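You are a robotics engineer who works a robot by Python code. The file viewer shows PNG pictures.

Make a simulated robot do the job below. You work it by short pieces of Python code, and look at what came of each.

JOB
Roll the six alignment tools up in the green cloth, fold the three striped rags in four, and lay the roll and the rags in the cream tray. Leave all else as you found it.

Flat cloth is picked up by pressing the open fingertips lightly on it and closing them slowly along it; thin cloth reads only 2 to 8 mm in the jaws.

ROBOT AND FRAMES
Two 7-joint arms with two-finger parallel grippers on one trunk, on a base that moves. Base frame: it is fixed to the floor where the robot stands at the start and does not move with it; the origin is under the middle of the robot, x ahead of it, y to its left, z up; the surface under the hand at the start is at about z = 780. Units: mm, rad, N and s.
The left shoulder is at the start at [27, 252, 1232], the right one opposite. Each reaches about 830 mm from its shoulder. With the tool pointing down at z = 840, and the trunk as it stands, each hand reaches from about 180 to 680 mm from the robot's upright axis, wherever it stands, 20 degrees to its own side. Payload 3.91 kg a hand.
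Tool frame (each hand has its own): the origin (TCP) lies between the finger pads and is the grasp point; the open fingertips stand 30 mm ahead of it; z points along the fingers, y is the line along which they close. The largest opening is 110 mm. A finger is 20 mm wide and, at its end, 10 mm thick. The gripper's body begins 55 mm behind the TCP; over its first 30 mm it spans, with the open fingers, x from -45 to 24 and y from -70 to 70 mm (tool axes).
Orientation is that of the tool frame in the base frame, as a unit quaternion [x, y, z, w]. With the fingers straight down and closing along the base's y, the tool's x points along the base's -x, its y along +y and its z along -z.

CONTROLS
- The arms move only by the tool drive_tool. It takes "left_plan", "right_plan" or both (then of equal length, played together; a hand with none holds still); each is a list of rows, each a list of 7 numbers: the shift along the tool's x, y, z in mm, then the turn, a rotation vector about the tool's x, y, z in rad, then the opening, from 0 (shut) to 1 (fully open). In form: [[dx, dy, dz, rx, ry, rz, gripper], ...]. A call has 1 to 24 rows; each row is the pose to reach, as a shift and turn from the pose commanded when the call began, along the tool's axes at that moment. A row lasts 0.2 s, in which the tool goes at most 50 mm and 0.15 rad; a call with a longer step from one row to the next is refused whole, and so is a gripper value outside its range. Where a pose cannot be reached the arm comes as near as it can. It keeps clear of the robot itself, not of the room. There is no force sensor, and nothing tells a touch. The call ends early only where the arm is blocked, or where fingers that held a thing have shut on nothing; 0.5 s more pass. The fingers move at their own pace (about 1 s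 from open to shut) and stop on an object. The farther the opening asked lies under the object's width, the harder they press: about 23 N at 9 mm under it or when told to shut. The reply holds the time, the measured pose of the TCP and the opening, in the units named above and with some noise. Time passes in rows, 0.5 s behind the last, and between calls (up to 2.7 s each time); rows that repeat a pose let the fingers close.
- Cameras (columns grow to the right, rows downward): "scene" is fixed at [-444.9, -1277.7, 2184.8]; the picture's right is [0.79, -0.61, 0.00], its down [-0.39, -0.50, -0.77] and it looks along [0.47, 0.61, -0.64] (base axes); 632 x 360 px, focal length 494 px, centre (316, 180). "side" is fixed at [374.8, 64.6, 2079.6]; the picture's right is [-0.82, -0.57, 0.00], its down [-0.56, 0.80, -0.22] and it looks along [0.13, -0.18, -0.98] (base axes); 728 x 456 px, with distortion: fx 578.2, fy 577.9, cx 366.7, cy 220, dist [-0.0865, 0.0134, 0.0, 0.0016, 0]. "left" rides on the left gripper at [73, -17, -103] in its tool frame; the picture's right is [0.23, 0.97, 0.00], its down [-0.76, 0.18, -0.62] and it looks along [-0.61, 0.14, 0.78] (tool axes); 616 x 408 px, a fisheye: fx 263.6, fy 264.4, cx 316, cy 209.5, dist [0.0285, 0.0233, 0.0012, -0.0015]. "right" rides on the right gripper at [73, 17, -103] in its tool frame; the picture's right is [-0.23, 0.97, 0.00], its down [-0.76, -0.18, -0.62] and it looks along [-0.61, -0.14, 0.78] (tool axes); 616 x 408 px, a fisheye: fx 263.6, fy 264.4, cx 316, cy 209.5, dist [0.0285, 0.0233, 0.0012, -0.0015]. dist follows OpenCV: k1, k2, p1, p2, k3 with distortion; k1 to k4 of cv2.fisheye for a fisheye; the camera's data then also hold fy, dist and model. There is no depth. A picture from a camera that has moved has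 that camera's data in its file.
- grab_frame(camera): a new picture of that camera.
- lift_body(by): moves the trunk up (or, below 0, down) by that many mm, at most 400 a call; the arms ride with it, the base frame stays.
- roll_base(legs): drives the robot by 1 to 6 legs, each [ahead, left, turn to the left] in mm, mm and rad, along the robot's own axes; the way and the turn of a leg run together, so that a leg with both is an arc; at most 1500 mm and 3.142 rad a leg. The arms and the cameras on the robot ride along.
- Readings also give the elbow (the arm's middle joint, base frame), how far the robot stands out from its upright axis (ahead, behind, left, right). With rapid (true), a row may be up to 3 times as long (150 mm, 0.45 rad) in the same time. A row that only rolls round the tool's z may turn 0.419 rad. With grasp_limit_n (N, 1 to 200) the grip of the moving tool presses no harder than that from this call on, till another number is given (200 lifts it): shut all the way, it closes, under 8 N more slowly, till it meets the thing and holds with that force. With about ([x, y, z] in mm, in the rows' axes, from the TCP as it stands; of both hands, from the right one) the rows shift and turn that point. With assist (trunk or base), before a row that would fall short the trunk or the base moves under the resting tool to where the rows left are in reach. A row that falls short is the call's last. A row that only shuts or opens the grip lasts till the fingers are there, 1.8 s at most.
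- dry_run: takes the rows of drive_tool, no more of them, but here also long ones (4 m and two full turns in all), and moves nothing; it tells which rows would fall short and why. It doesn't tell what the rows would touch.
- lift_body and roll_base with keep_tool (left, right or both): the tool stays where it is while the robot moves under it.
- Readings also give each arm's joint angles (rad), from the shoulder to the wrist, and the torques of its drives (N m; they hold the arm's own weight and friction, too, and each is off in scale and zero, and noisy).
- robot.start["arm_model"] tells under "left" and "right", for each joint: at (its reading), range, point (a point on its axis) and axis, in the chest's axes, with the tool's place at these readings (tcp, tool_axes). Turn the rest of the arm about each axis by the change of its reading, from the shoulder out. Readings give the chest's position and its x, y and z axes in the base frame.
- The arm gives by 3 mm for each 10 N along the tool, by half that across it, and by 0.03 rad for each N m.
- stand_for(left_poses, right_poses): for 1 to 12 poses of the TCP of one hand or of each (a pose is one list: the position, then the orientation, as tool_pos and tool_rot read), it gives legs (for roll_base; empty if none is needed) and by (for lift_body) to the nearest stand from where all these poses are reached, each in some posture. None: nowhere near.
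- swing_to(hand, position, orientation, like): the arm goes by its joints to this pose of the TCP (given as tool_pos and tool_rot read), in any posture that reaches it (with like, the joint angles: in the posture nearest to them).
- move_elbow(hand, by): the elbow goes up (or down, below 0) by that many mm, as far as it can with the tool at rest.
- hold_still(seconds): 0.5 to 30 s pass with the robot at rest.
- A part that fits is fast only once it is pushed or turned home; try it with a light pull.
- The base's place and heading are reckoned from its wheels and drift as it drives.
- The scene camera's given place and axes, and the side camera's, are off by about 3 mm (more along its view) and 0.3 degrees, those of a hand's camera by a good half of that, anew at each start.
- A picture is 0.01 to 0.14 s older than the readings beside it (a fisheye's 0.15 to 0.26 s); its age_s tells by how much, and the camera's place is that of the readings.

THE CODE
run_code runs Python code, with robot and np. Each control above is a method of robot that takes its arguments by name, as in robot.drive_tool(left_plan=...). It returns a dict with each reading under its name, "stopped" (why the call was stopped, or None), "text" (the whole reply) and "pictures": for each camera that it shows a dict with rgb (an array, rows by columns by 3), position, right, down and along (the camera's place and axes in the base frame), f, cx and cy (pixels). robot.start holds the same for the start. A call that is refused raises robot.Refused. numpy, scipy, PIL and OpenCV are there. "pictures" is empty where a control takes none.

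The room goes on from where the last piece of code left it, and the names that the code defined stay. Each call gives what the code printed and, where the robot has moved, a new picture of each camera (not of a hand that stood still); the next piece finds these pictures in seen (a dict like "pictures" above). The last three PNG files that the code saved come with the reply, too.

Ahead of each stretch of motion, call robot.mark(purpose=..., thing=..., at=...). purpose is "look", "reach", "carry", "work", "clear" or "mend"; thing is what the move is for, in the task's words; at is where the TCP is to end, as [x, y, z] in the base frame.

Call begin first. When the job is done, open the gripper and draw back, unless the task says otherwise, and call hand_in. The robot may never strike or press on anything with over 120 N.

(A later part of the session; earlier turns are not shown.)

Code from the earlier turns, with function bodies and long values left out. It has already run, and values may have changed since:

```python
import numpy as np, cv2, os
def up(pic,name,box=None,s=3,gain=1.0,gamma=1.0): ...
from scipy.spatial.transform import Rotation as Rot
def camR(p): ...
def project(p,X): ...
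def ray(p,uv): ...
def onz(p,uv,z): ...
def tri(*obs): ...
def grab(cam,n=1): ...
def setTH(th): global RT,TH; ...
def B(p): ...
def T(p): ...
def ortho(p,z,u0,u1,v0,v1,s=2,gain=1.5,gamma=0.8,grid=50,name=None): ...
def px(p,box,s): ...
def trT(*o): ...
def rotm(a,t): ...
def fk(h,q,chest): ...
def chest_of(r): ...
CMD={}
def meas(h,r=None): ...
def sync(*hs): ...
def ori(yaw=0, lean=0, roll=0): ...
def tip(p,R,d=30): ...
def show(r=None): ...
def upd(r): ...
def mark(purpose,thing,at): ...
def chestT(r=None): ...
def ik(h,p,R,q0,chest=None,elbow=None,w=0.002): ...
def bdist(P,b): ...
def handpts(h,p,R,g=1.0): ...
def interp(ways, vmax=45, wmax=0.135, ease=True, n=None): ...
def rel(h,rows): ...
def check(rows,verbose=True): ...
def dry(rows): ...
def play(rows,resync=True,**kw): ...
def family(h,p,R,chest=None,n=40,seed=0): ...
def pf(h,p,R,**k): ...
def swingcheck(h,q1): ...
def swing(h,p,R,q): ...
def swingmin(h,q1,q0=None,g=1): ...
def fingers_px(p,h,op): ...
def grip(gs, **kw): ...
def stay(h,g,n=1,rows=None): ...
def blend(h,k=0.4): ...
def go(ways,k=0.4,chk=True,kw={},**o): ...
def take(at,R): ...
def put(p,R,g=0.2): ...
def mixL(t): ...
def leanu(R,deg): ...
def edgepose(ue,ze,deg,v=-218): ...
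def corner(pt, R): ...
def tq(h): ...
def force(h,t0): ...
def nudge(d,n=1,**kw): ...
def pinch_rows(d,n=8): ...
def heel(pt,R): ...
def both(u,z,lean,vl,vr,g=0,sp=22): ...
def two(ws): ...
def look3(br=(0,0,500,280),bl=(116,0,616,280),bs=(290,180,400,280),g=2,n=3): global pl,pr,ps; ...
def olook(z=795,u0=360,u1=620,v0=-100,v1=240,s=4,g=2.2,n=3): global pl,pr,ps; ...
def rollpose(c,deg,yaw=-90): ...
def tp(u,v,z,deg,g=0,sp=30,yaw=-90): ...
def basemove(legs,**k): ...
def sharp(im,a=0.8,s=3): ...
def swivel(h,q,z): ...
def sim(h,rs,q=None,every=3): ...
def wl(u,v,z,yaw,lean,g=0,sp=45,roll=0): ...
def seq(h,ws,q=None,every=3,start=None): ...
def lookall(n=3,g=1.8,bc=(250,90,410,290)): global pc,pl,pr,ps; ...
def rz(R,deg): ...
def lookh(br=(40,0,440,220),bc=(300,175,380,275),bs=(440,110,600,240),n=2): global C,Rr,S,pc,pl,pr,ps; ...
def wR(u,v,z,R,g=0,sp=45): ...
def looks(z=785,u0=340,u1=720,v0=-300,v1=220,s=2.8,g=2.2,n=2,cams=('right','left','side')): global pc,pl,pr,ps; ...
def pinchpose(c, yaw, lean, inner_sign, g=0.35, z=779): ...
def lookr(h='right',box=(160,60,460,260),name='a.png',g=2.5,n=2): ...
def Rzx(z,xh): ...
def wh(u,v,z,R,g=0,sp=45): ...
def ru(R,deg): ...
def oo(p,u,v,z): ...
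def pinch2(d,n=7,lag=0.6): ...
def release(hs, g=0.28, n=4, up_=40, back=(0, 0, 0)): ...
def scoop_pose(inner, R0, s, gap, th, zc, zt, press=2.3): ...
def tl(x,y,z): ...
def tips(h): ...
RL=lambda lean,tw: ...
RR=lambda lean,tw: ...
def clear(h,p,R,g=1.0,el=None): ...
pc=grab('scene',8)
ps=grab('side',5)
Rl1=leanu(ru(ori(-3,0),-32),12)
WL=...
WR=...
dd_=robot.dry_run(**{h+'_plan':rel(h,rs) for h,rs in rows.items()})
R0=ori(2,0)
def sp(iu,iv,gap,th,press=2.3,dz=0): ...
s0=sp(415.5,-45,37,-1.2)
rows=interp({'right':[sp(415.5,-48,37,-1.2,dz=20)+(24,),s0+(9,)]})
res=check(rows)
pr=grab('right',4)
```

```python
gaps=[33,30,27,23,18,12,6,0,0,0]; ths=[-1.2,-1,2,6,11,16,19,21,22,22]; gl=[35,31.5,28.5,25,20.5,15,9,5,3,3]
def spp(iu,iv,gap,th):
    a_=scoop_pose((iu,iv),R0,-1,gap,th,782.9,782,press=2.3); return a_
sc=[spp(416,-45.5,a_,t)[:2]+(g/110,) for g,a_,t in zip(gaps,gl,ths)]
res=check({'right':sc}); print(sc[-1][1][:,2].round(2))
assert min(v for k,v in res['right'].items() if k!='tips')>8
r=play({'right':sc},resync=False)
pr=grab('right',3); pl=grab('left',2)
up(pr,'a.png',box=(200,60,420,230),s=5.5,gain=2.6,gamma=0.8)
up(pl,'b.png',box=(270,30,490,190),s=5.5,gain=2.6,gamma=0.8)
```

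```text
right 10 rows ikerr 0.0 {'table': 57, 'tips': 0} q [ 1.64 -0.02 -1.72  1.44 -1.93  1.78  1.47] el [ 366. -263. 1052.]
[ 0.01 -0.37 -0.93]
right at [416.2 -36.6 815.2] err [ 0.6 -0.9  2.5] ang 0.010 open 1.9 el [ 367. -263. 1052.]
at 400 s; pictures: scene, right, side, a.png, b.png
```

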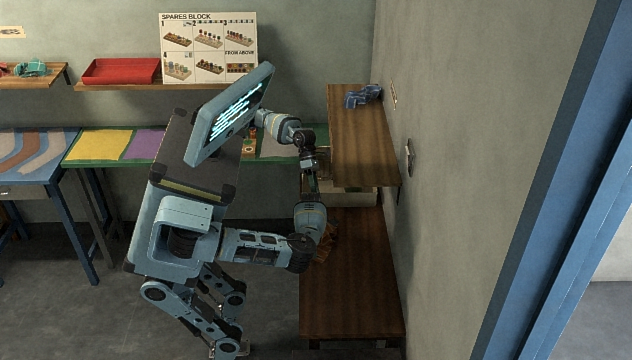

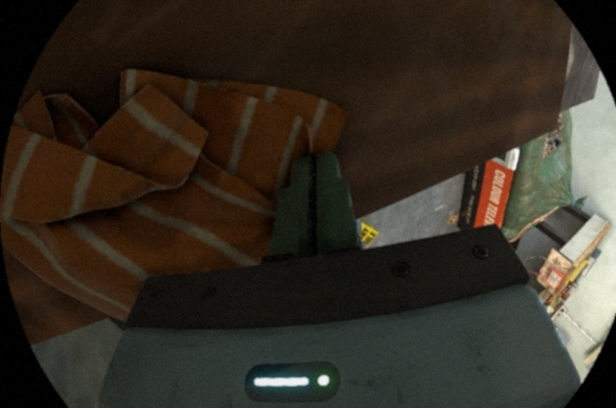

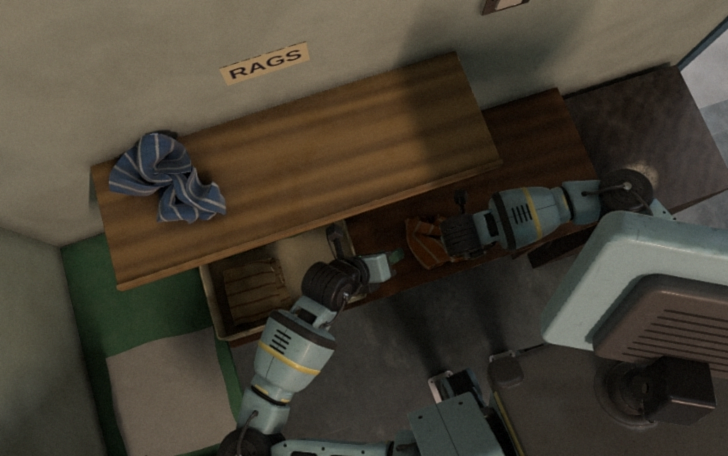

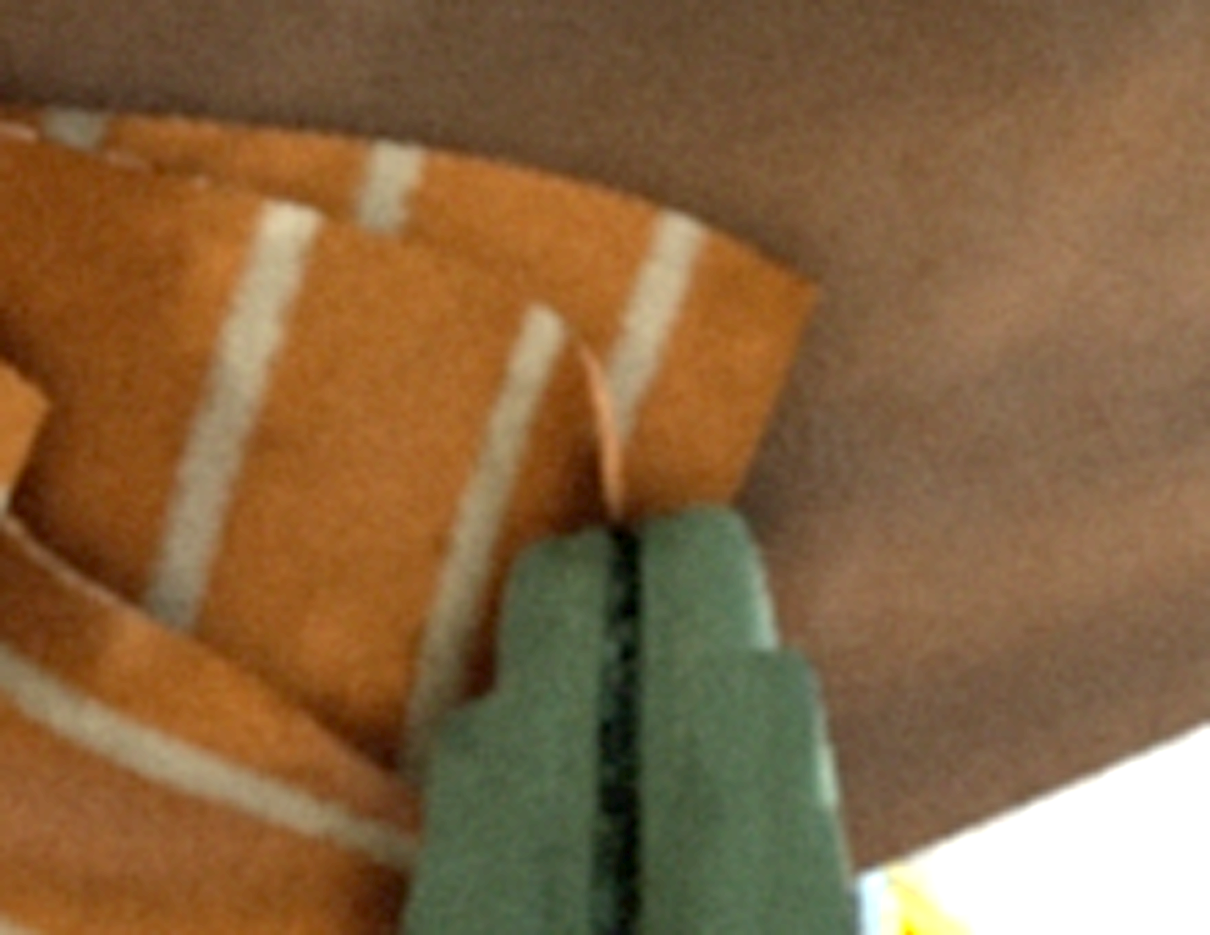

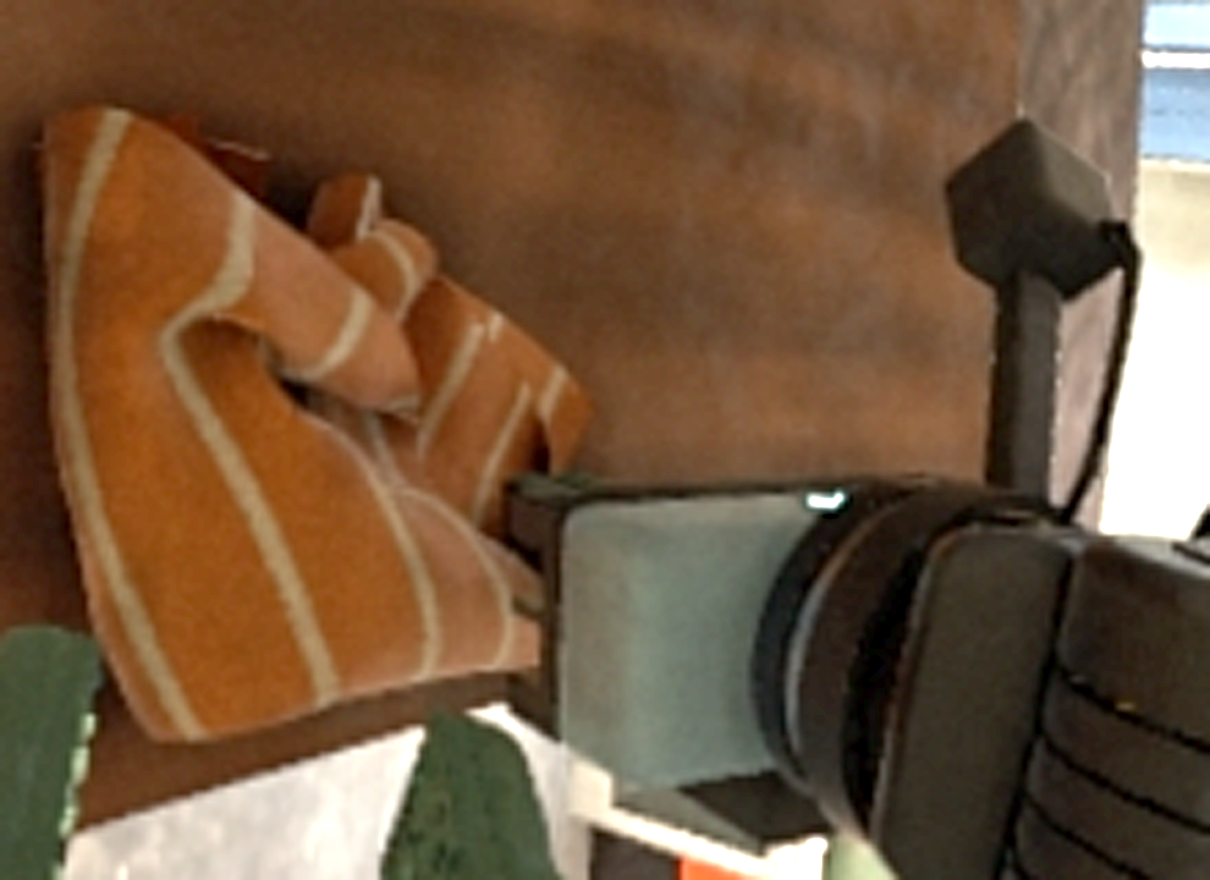

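```python
Rt=lambda yaw,t: ori(yaw,0)@rotm([1,0,0],-np.radians(t))
WR=[wR(418,-48,812,Rt(4,18),0,16),wR(428,-60,920,Rt(25,16),0,34),wR(455,-115,1050,Rt(52,26),0,38),wR(478,-160,1125,Rt(68,34),0,28),wR(484,-172,1142,Rt(72,36),0,10)]
Rc=CMD['left'][1]; Rd=ori(-80,76); rv=Rot.from_matrix(Rc.T@Rd).as_rotvec()
WL=[wR(*pt,Rc@Rot.from_rotvec(f*rv).as_matrix(),0.3) for pt,f in [((424,165,918),0.03),((420,150,935),0.25),((418,80,950),0.65),((420,0,945),0.93),((421,-22,942),1)]]
rows=interp({'left':WL,'right':WR}); ql=sim('left',rows['left'],every=4); qr=sim('right',rows['right'],every=4); res=check(rows,False)
dd_=robot.dry_run(**{h+'_plan':rel(h,rs) for h,rs in rows.items()}); print(dd_['text'][:300])
assert 'every row' in dd_['text'] and min(v for h in res for k,v in res[h].items() if k!='tips')>5
mark('mend','orange striped rag',WR[-1][0])
r=play(rows)
for i in range(4): _=grab('side',2)
pl=grab('left',1); ps=grab('side',1); pc=grab('scene',1)
up(pl,'a.png',box=(130,0,530,300),s=3,gain=2.2,gamma=0.8)
up(pc,'b.png',box=(295,200,375,300),s=11,gain=1.9,gamma=0.8)
up(ps,'c.png',box=(460,115,610,235),s=8,gain=2.4,gamma=0.8)
```

```text
0 [420. 185. 938.] [ 1.05  1.22 -0.79  2.16 -1.5   0.98  0.53] [ 154.  511. 1072.] 0.0
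   4 [413. 176. 951.] [ 0.98  1.27 -0.75  2.21 -1.45  0.83  0.28] [ 139.  518. 1080.] 0.0
   8 [410. 123. 962.] [ 0.88  1.17 -0.73  2.24 -1.42  0.65 -0.2 ] [ 144.  505. 1046.] 0.0
   12 [414.  32. 954.] [ 0.88  0.87 -0.8   2.15 -1.47  0.61 -0.66] [181. 446. 971.] 0.0
   15 [416.   7. 949.] [ 0.89  0.78 -0.82  2.1  -1.46  0.62 -0.8 ] [190. 425. 954.] 0.0
  min {'shelf': 39, 'lshelf': 44, 'lip': 39}
   0 [416. -36. 818.] [ 1.65 -0.   -1.7   1.47 -1.93  1.77  1.47] [ 367. -269. 1053.] 0.0
   4 [422. -48. 922.] [ 1.81  0.11 -1.58  1.71 -1.83  1.83  1.24] [ 384. -307. 1111.] 0.0
   8 [ 440.  -94. 1053.] [ 2.07  0.24 -1.47  1.9  -1.75  1.95  0.78] [ 383. -350. 1198.] 0.0
   12 [ 462. -152. 1147.] [ 2.24  0.44 -1.4   2.04 -1.8   1.94  0.31] [ 356. -415. 1252.] 0.0
   15 [ 467. -167. 1166.] [ 2.27  0.51 -1.38  2.06 -1.82  1.91  0.19] [ 346. -434. 1259.] 0.0
  min {'shelf': -18, 'lip': -18, 'tips': 7}
every row is in reach
Traceback (most recent call last):
  File "code200", line 7, in <module>
    assert 'every row' in dd_['text'] and min(v for h in res for k,v in res[h].items() if k!='tips')>5
           ^^^^^^^^^^^^^^^^^^^^^^^^^^^^^^^^^^^^^^^^^^^^^^^^^^^^^^^^^^^^^^^^^^^^^^^^^^^^^^^^^^^^^^^^^^^
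AssertionError
at 400 s; pictures: scene, side
```

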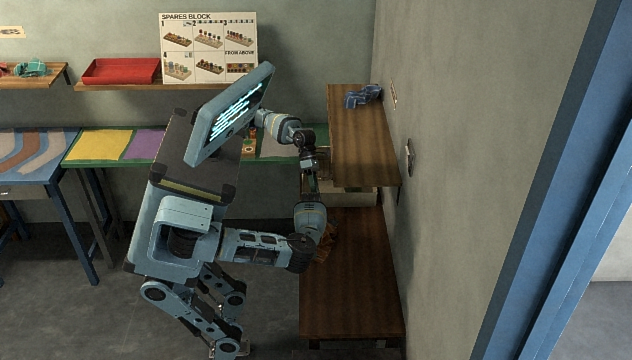

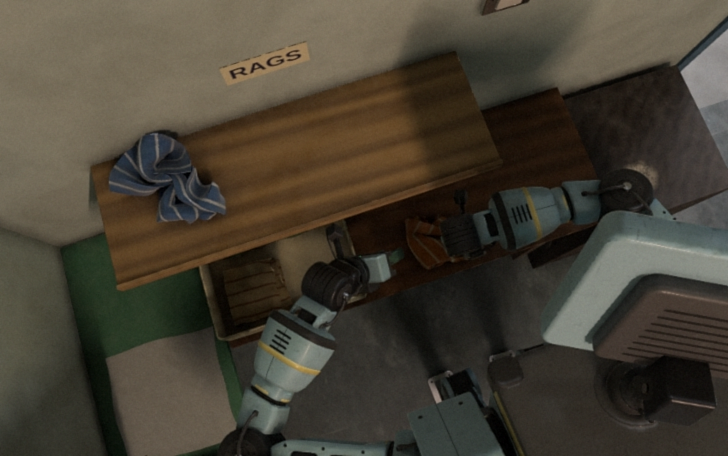

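```python
WR=[wR(418,-52,812,Rt(4,16),0,16),wR(420,-100,905,leanu(ru(ori(20,0),-4),12),0,34),wR(432,-168,1030,leanu(ori(48,0),26),0,38),wR(470,-190,1122,leanu(ori(66,0),36),0,28),wR(482,-188,1142,leanu(ori(70,0),38),0,10)]
rows=interp({'left':WL,'right':WR}); qr=sim('right',rows['right'],every=4); res=check(rows,False)
dd_=robot.dry_run(**{h+'_plan':rel(h,rs) for h,rs in rows.items()}); print(dd_['text'][:300])
assert 'every row' in dd_['text'] and min(v for h in res for k,v in res[h].items() if k!='tips')>10
mark('mend','orange striped rag',WR[-1][0])
r=play(rows)
for i in range(4): _=grab('side',2)
pl=grab('left',1); ps=grab('side',1); pc=grab('scene',1)
up(pl,'a.png',box=(130,0,530,300),s=3,gain=2.2,gamma=0.8)
up(pc,'b.png',box=(295,200,375,300),s=11,gain=1.9,gamma=0.8)
up(ps,'c.png',box=(460,115,610,235),s=8,gain=2.4,gamma=0.8)
```

```text
0 [416. -36. 819.] [ 1.65  0.   -1.7   1.47 -1.93  1.77  1.47] [ 367. -270. 1054.] 0.0
   4 [414. -87. 916.] [ 1.78  0.33 -1.56  1.97 -1.94  1.7   1.34] [ 372. -378. 1102.] 0.0
   8 [ 417. -160. 1038.] [ 2.01  0.61 -1.44  2.29 -1.88  1.71  0.87] [ 343. -465. 1180.] 0.0
   12 [ 451. -190. 1143.] [ 2.21  0.7  -1.35  2.25 -1.83  1.72  0.35] [ 318. -491. 1235.] 0.0
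   15 [ 464. -188. 1166.] [ 2.25  0.69 -1.34  2.2  -1.84  1.72  0.23] [ 318. -487. 1246.] 0.0
  min {'shelf': 40, 'lip': 40, 'tips': 7}
every row is in reach
left at [415.8   6.5 948.5] err [-0.1 -0.2 -0.8] ang 0.007 open 32.7 el [192. 426. 953.]
right at [ 461.9 -188.5 1166.1] err [-1.7 -0.5  0.5] ang 0.010 open 1.9 el [ 316. -489. 1250.]
at 406 s; pictures: scene, right, left, side, a.png, b.png, c.png
```

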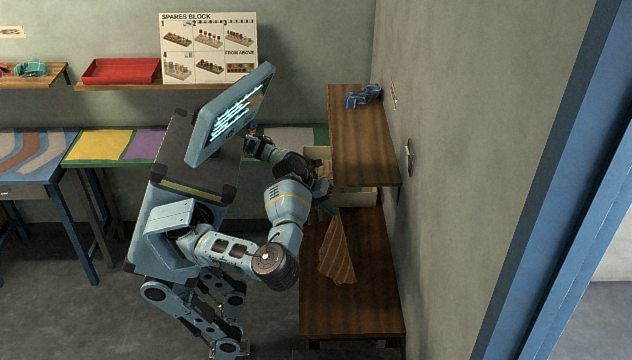

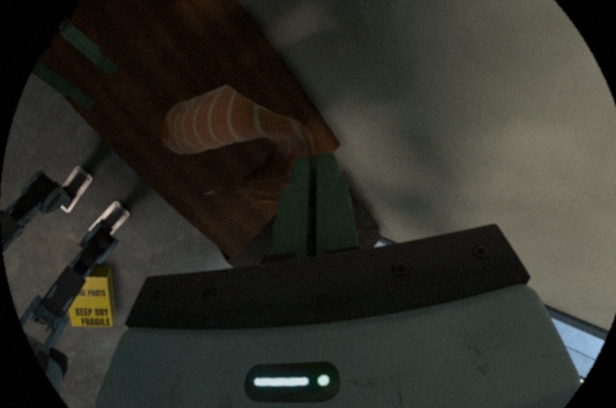

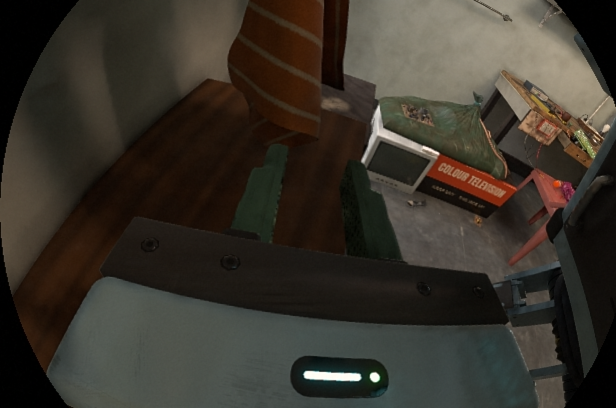

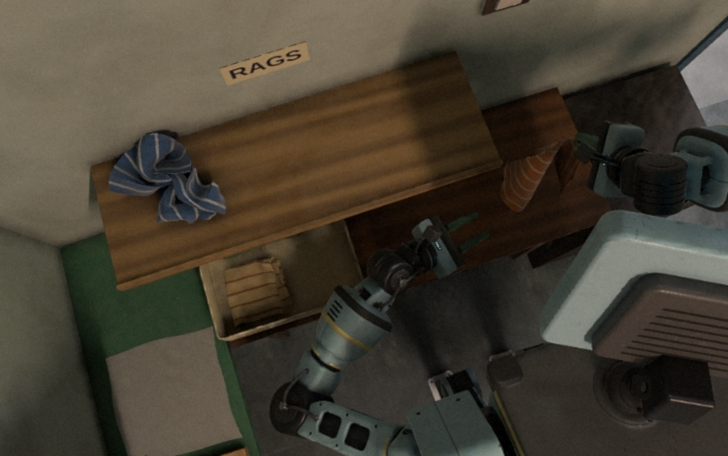

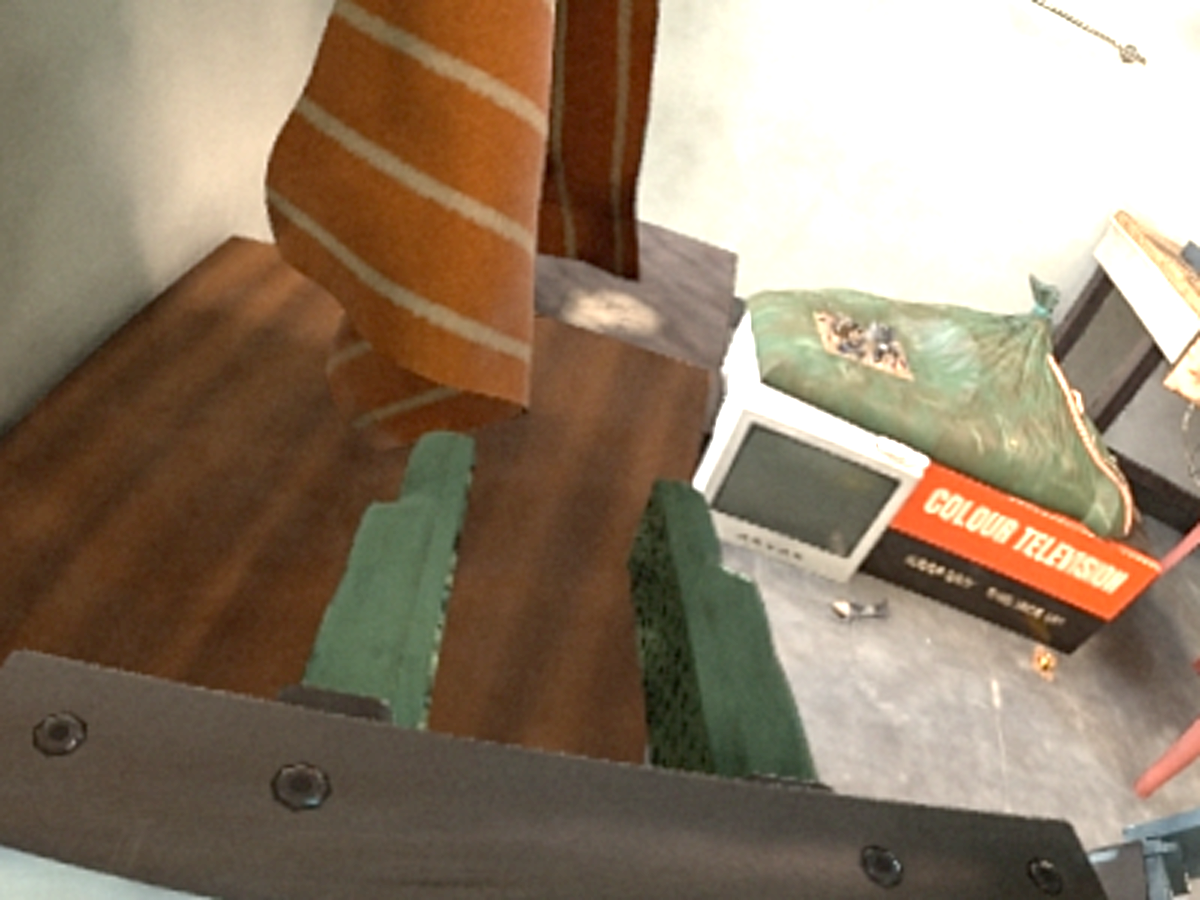

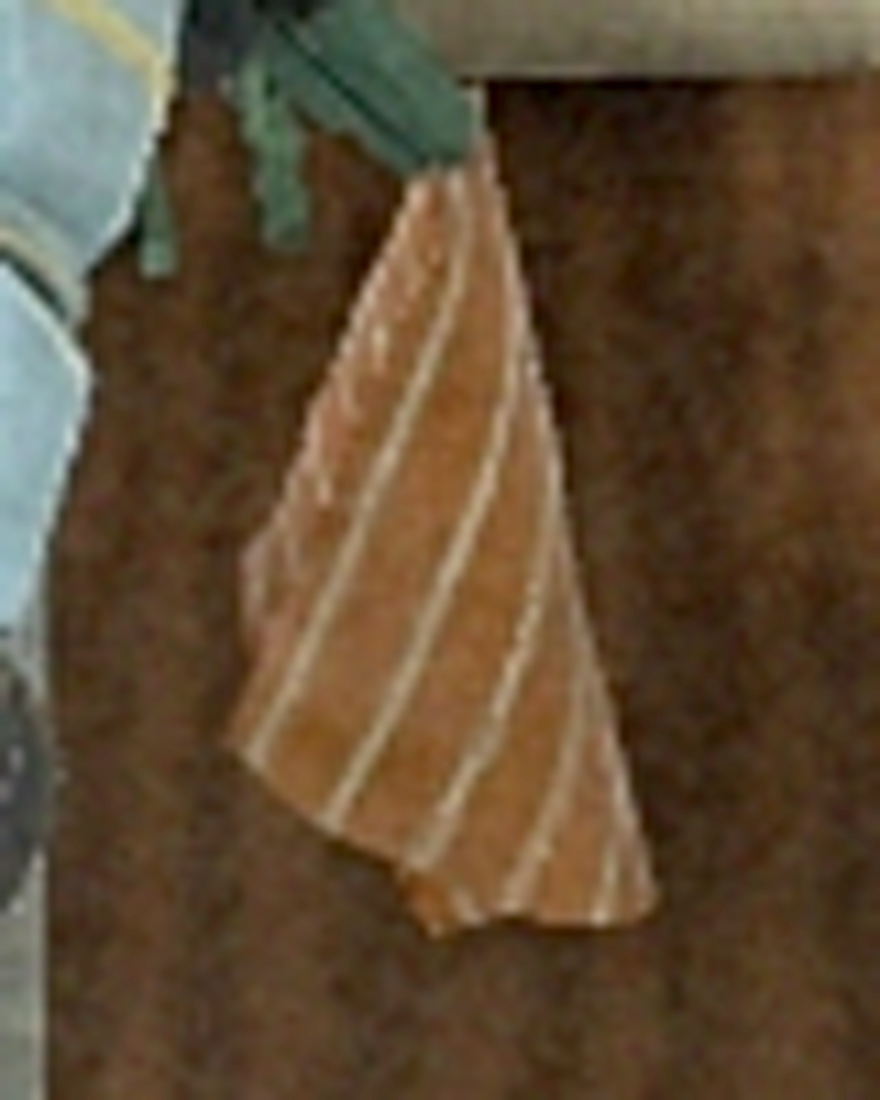

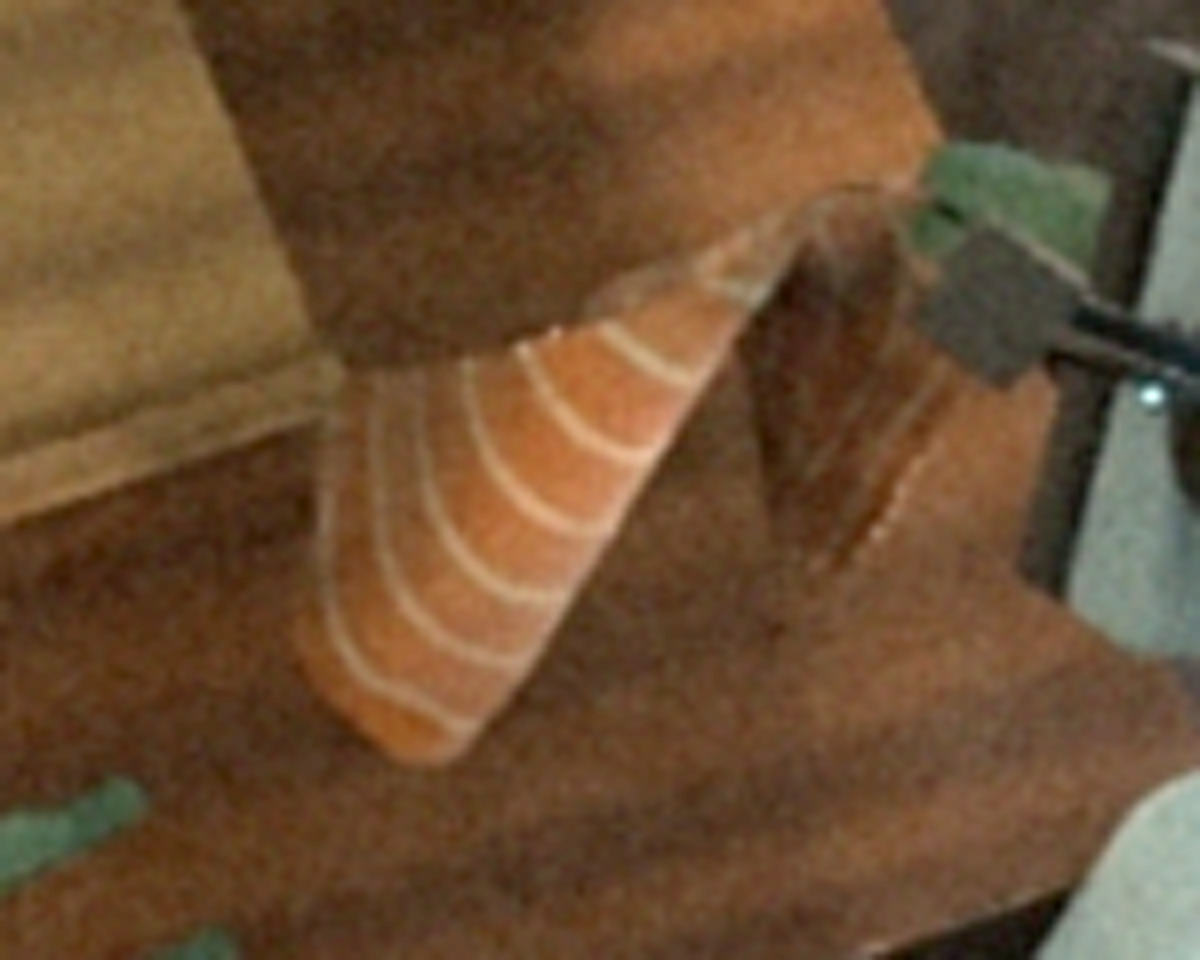

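```python
for i in range(2): _=grab('side',2)
pl=grab('left',2); ps=grab('side',3); pc=grab('scene',3); pr=grab('right',3)
up(pl,'a.png',box=(210,30,370,170),s=7,gain=2.4,gamma=0.8)
up(pr,'b.png',box=(150,70,330,220),s=6.5,gain=3.2,gamma=0.8)
up(pc,'c.png',box=(308,230,364,292),s=17,gain=2.1,gamma=0.8)
```

```text
at 410 s; pictures: a.png, b.png, c.png
```

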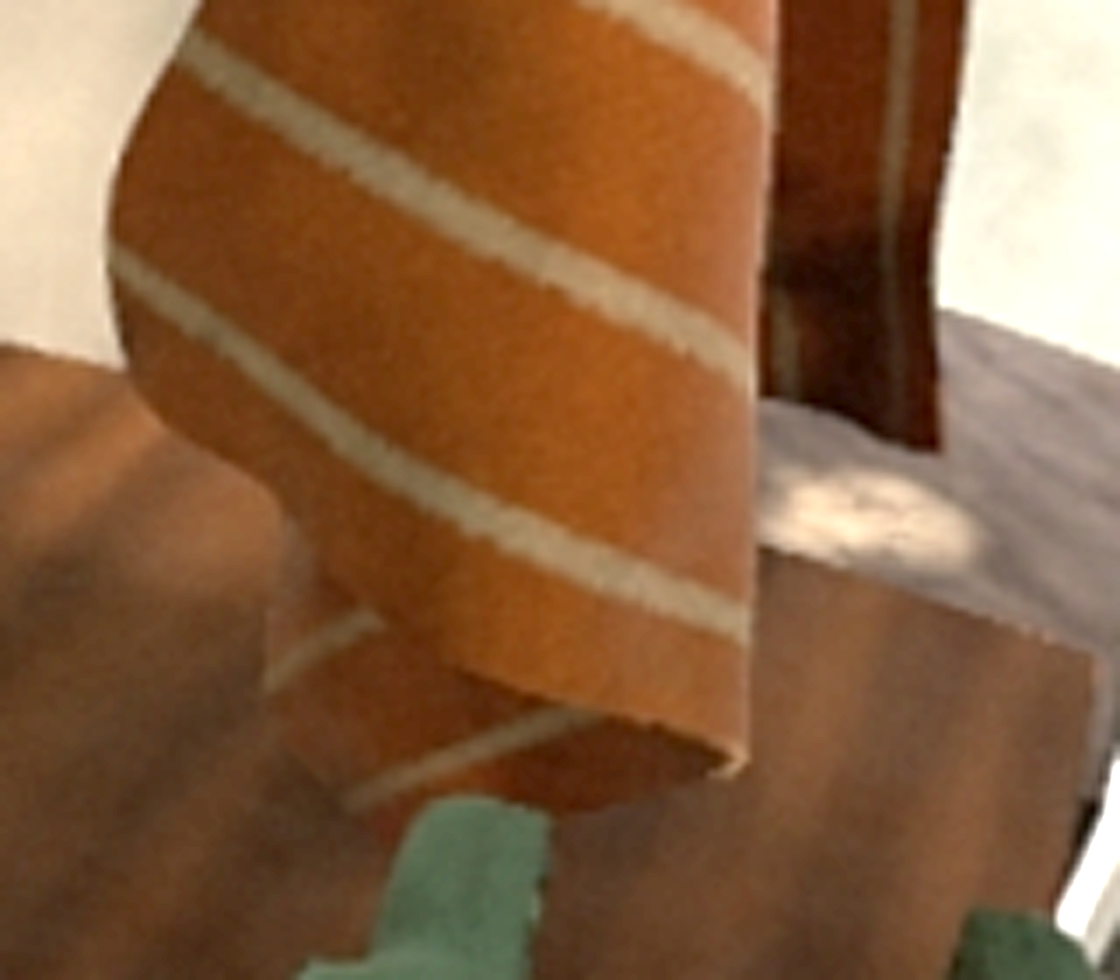

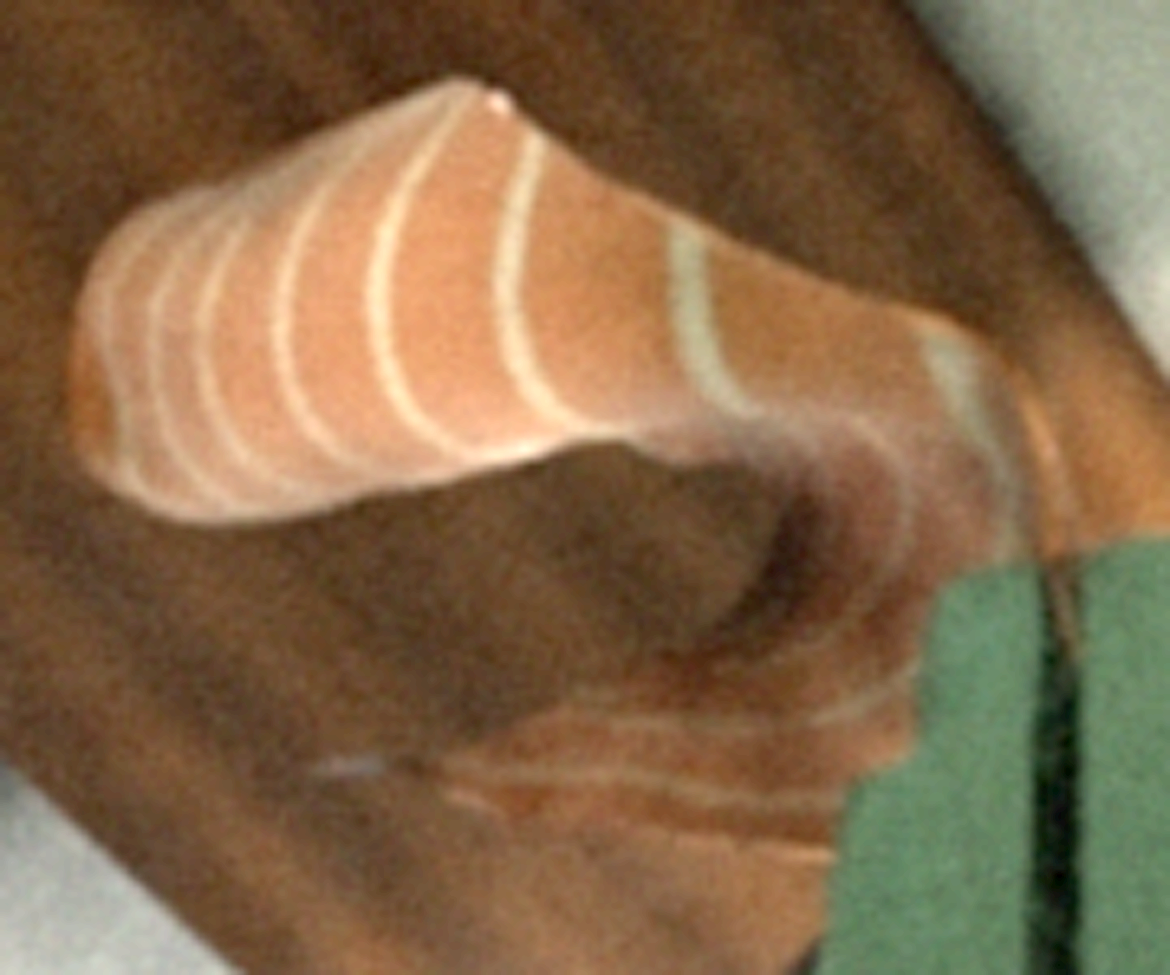

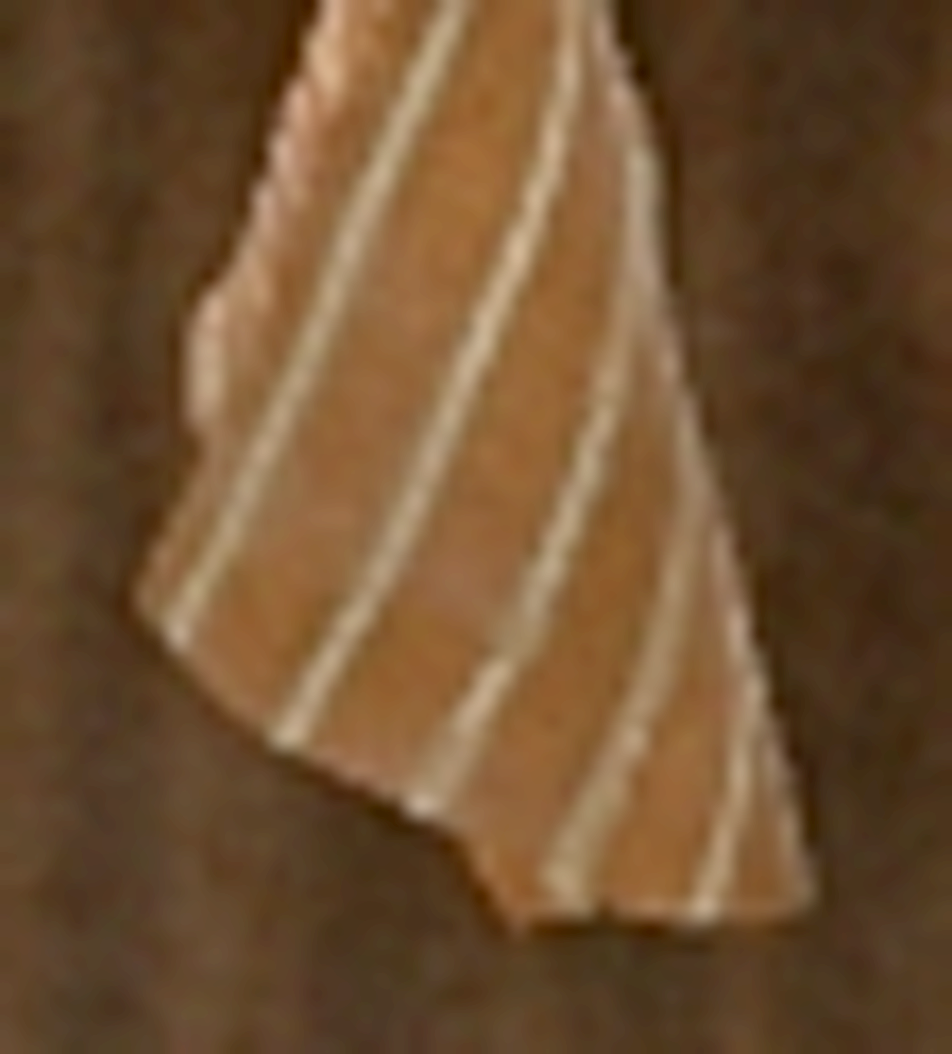

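```python
show()
pr=grab('right',2); pl=grab('left',2); ps=grab('side',2); pc=grab('scene',2)
up(pl,'a.png',None,2,1.6,0.8); up(pr,'b.png',None,2,1.6,0.8); up(pc,'c.png',(220,130,440,340),5,1.5,0.8)
```

```text
left tcp [415.8   6.5 948.5] z [ 0.17 -0.96 -0.24] x [ 0.05 -0.24  0.97] open 32.7 elbow [192. 426. 953.] q [ 0.9   0.79 -0.82  2.1  -1.46  0.61 -0.78]
right tcp [ 461.9 -188.5 1166.1] z [ 0.62 -0.01 -0.79] x [0.28 0.94 0.21] open 1.9 elbow [ 316. -489. 1250.] q [ 2.27  0.69 -1.36  2.2  -1.83  1.71  0.25]
t 403.3 stopped None chest [  38.  -46. 1174.]
at 410 s; pictures: a.png, b.png, c.png
```

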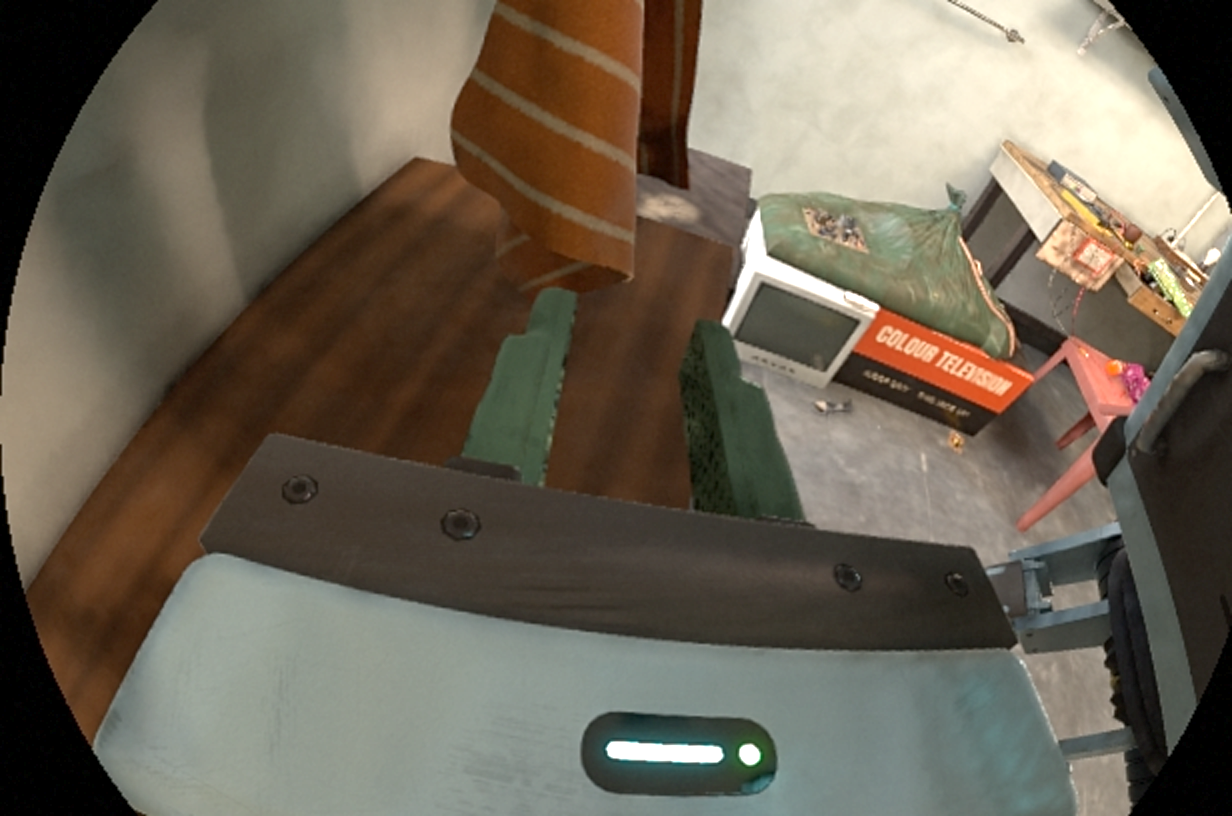

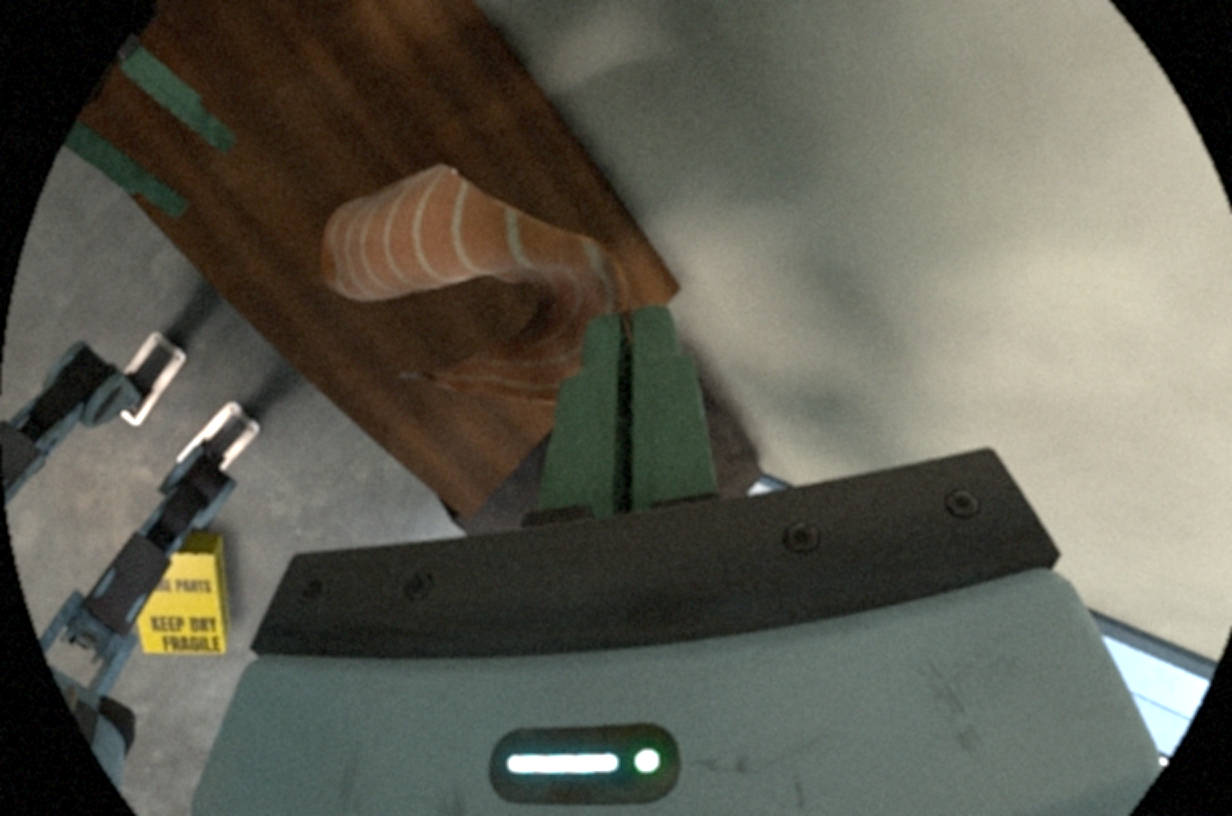

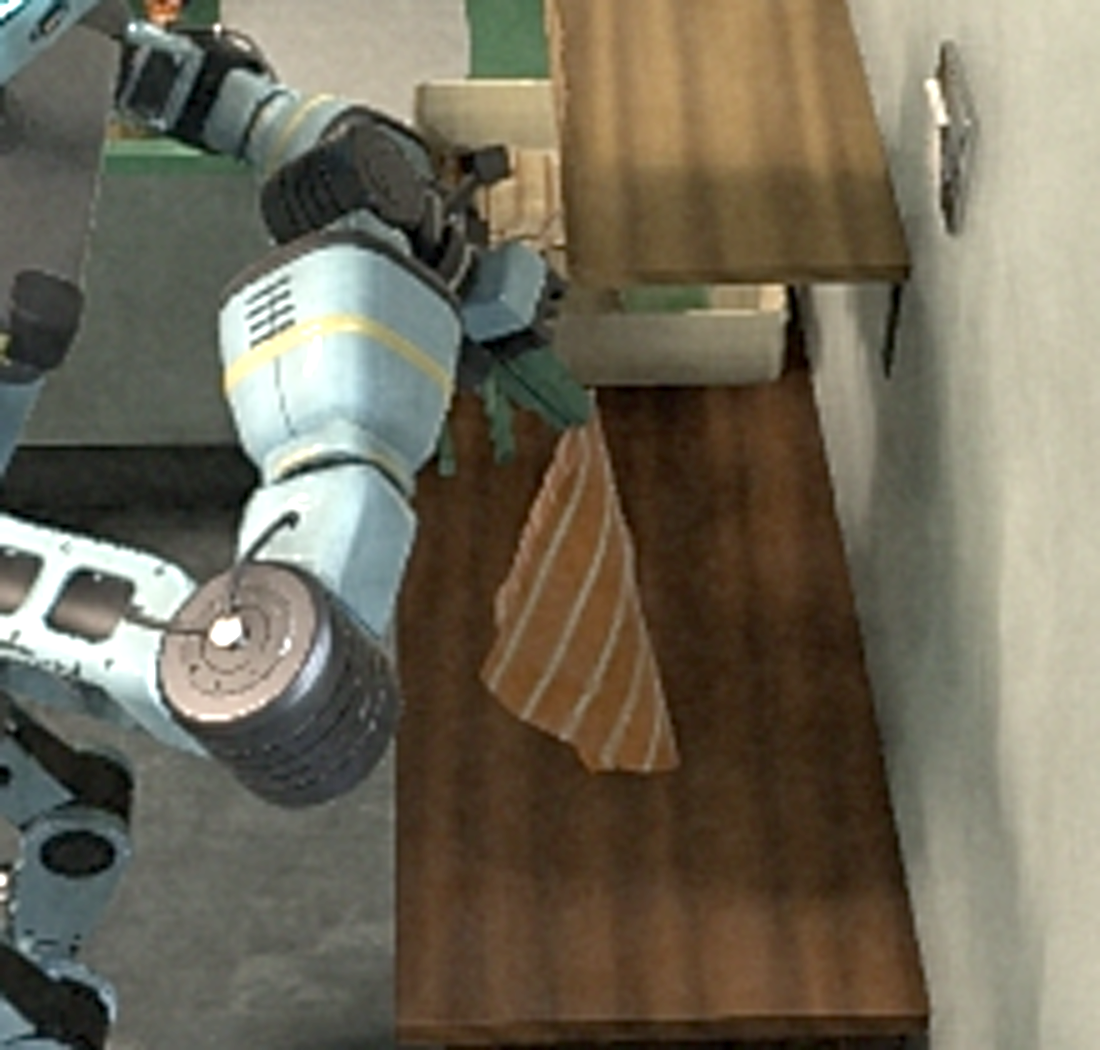

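```python
L=px(pl,(210,30,370,170),7); Rr=px(pr,(150,70,330,220),6.5); S=px(pc,(308,230,364,292),17)
print('C',trT(L(942,452),Rr(310,770),S(133,597)))
print(trT(L(942,452),S(133,597)),trT(Rr(310,770),S(133,597)))
up(pl,'a.png',(210,0,370,170),6.5,1.8,0.8); up(pr,'b.png',(150,70,330,220),6.5,1.8,0.8)
up(ps,'c.png',None,2,1.6,0.8)
```

```text
C (array([ 419.8, -191.4,  910.9]), [[0.6, -0.6], [0.6, -1.6], [-0.5, 0.2]])
(array([ 420.8, -190.1,  910.5]), [[-0.5, -0.2], [-0.2, 0.0]]) (array([ 419.5, -192.1,  913. ]), [[1.0, -1.0], [-0.5, -0.0]])
at 410 s; pictures: a.png, b.png, c.png
```

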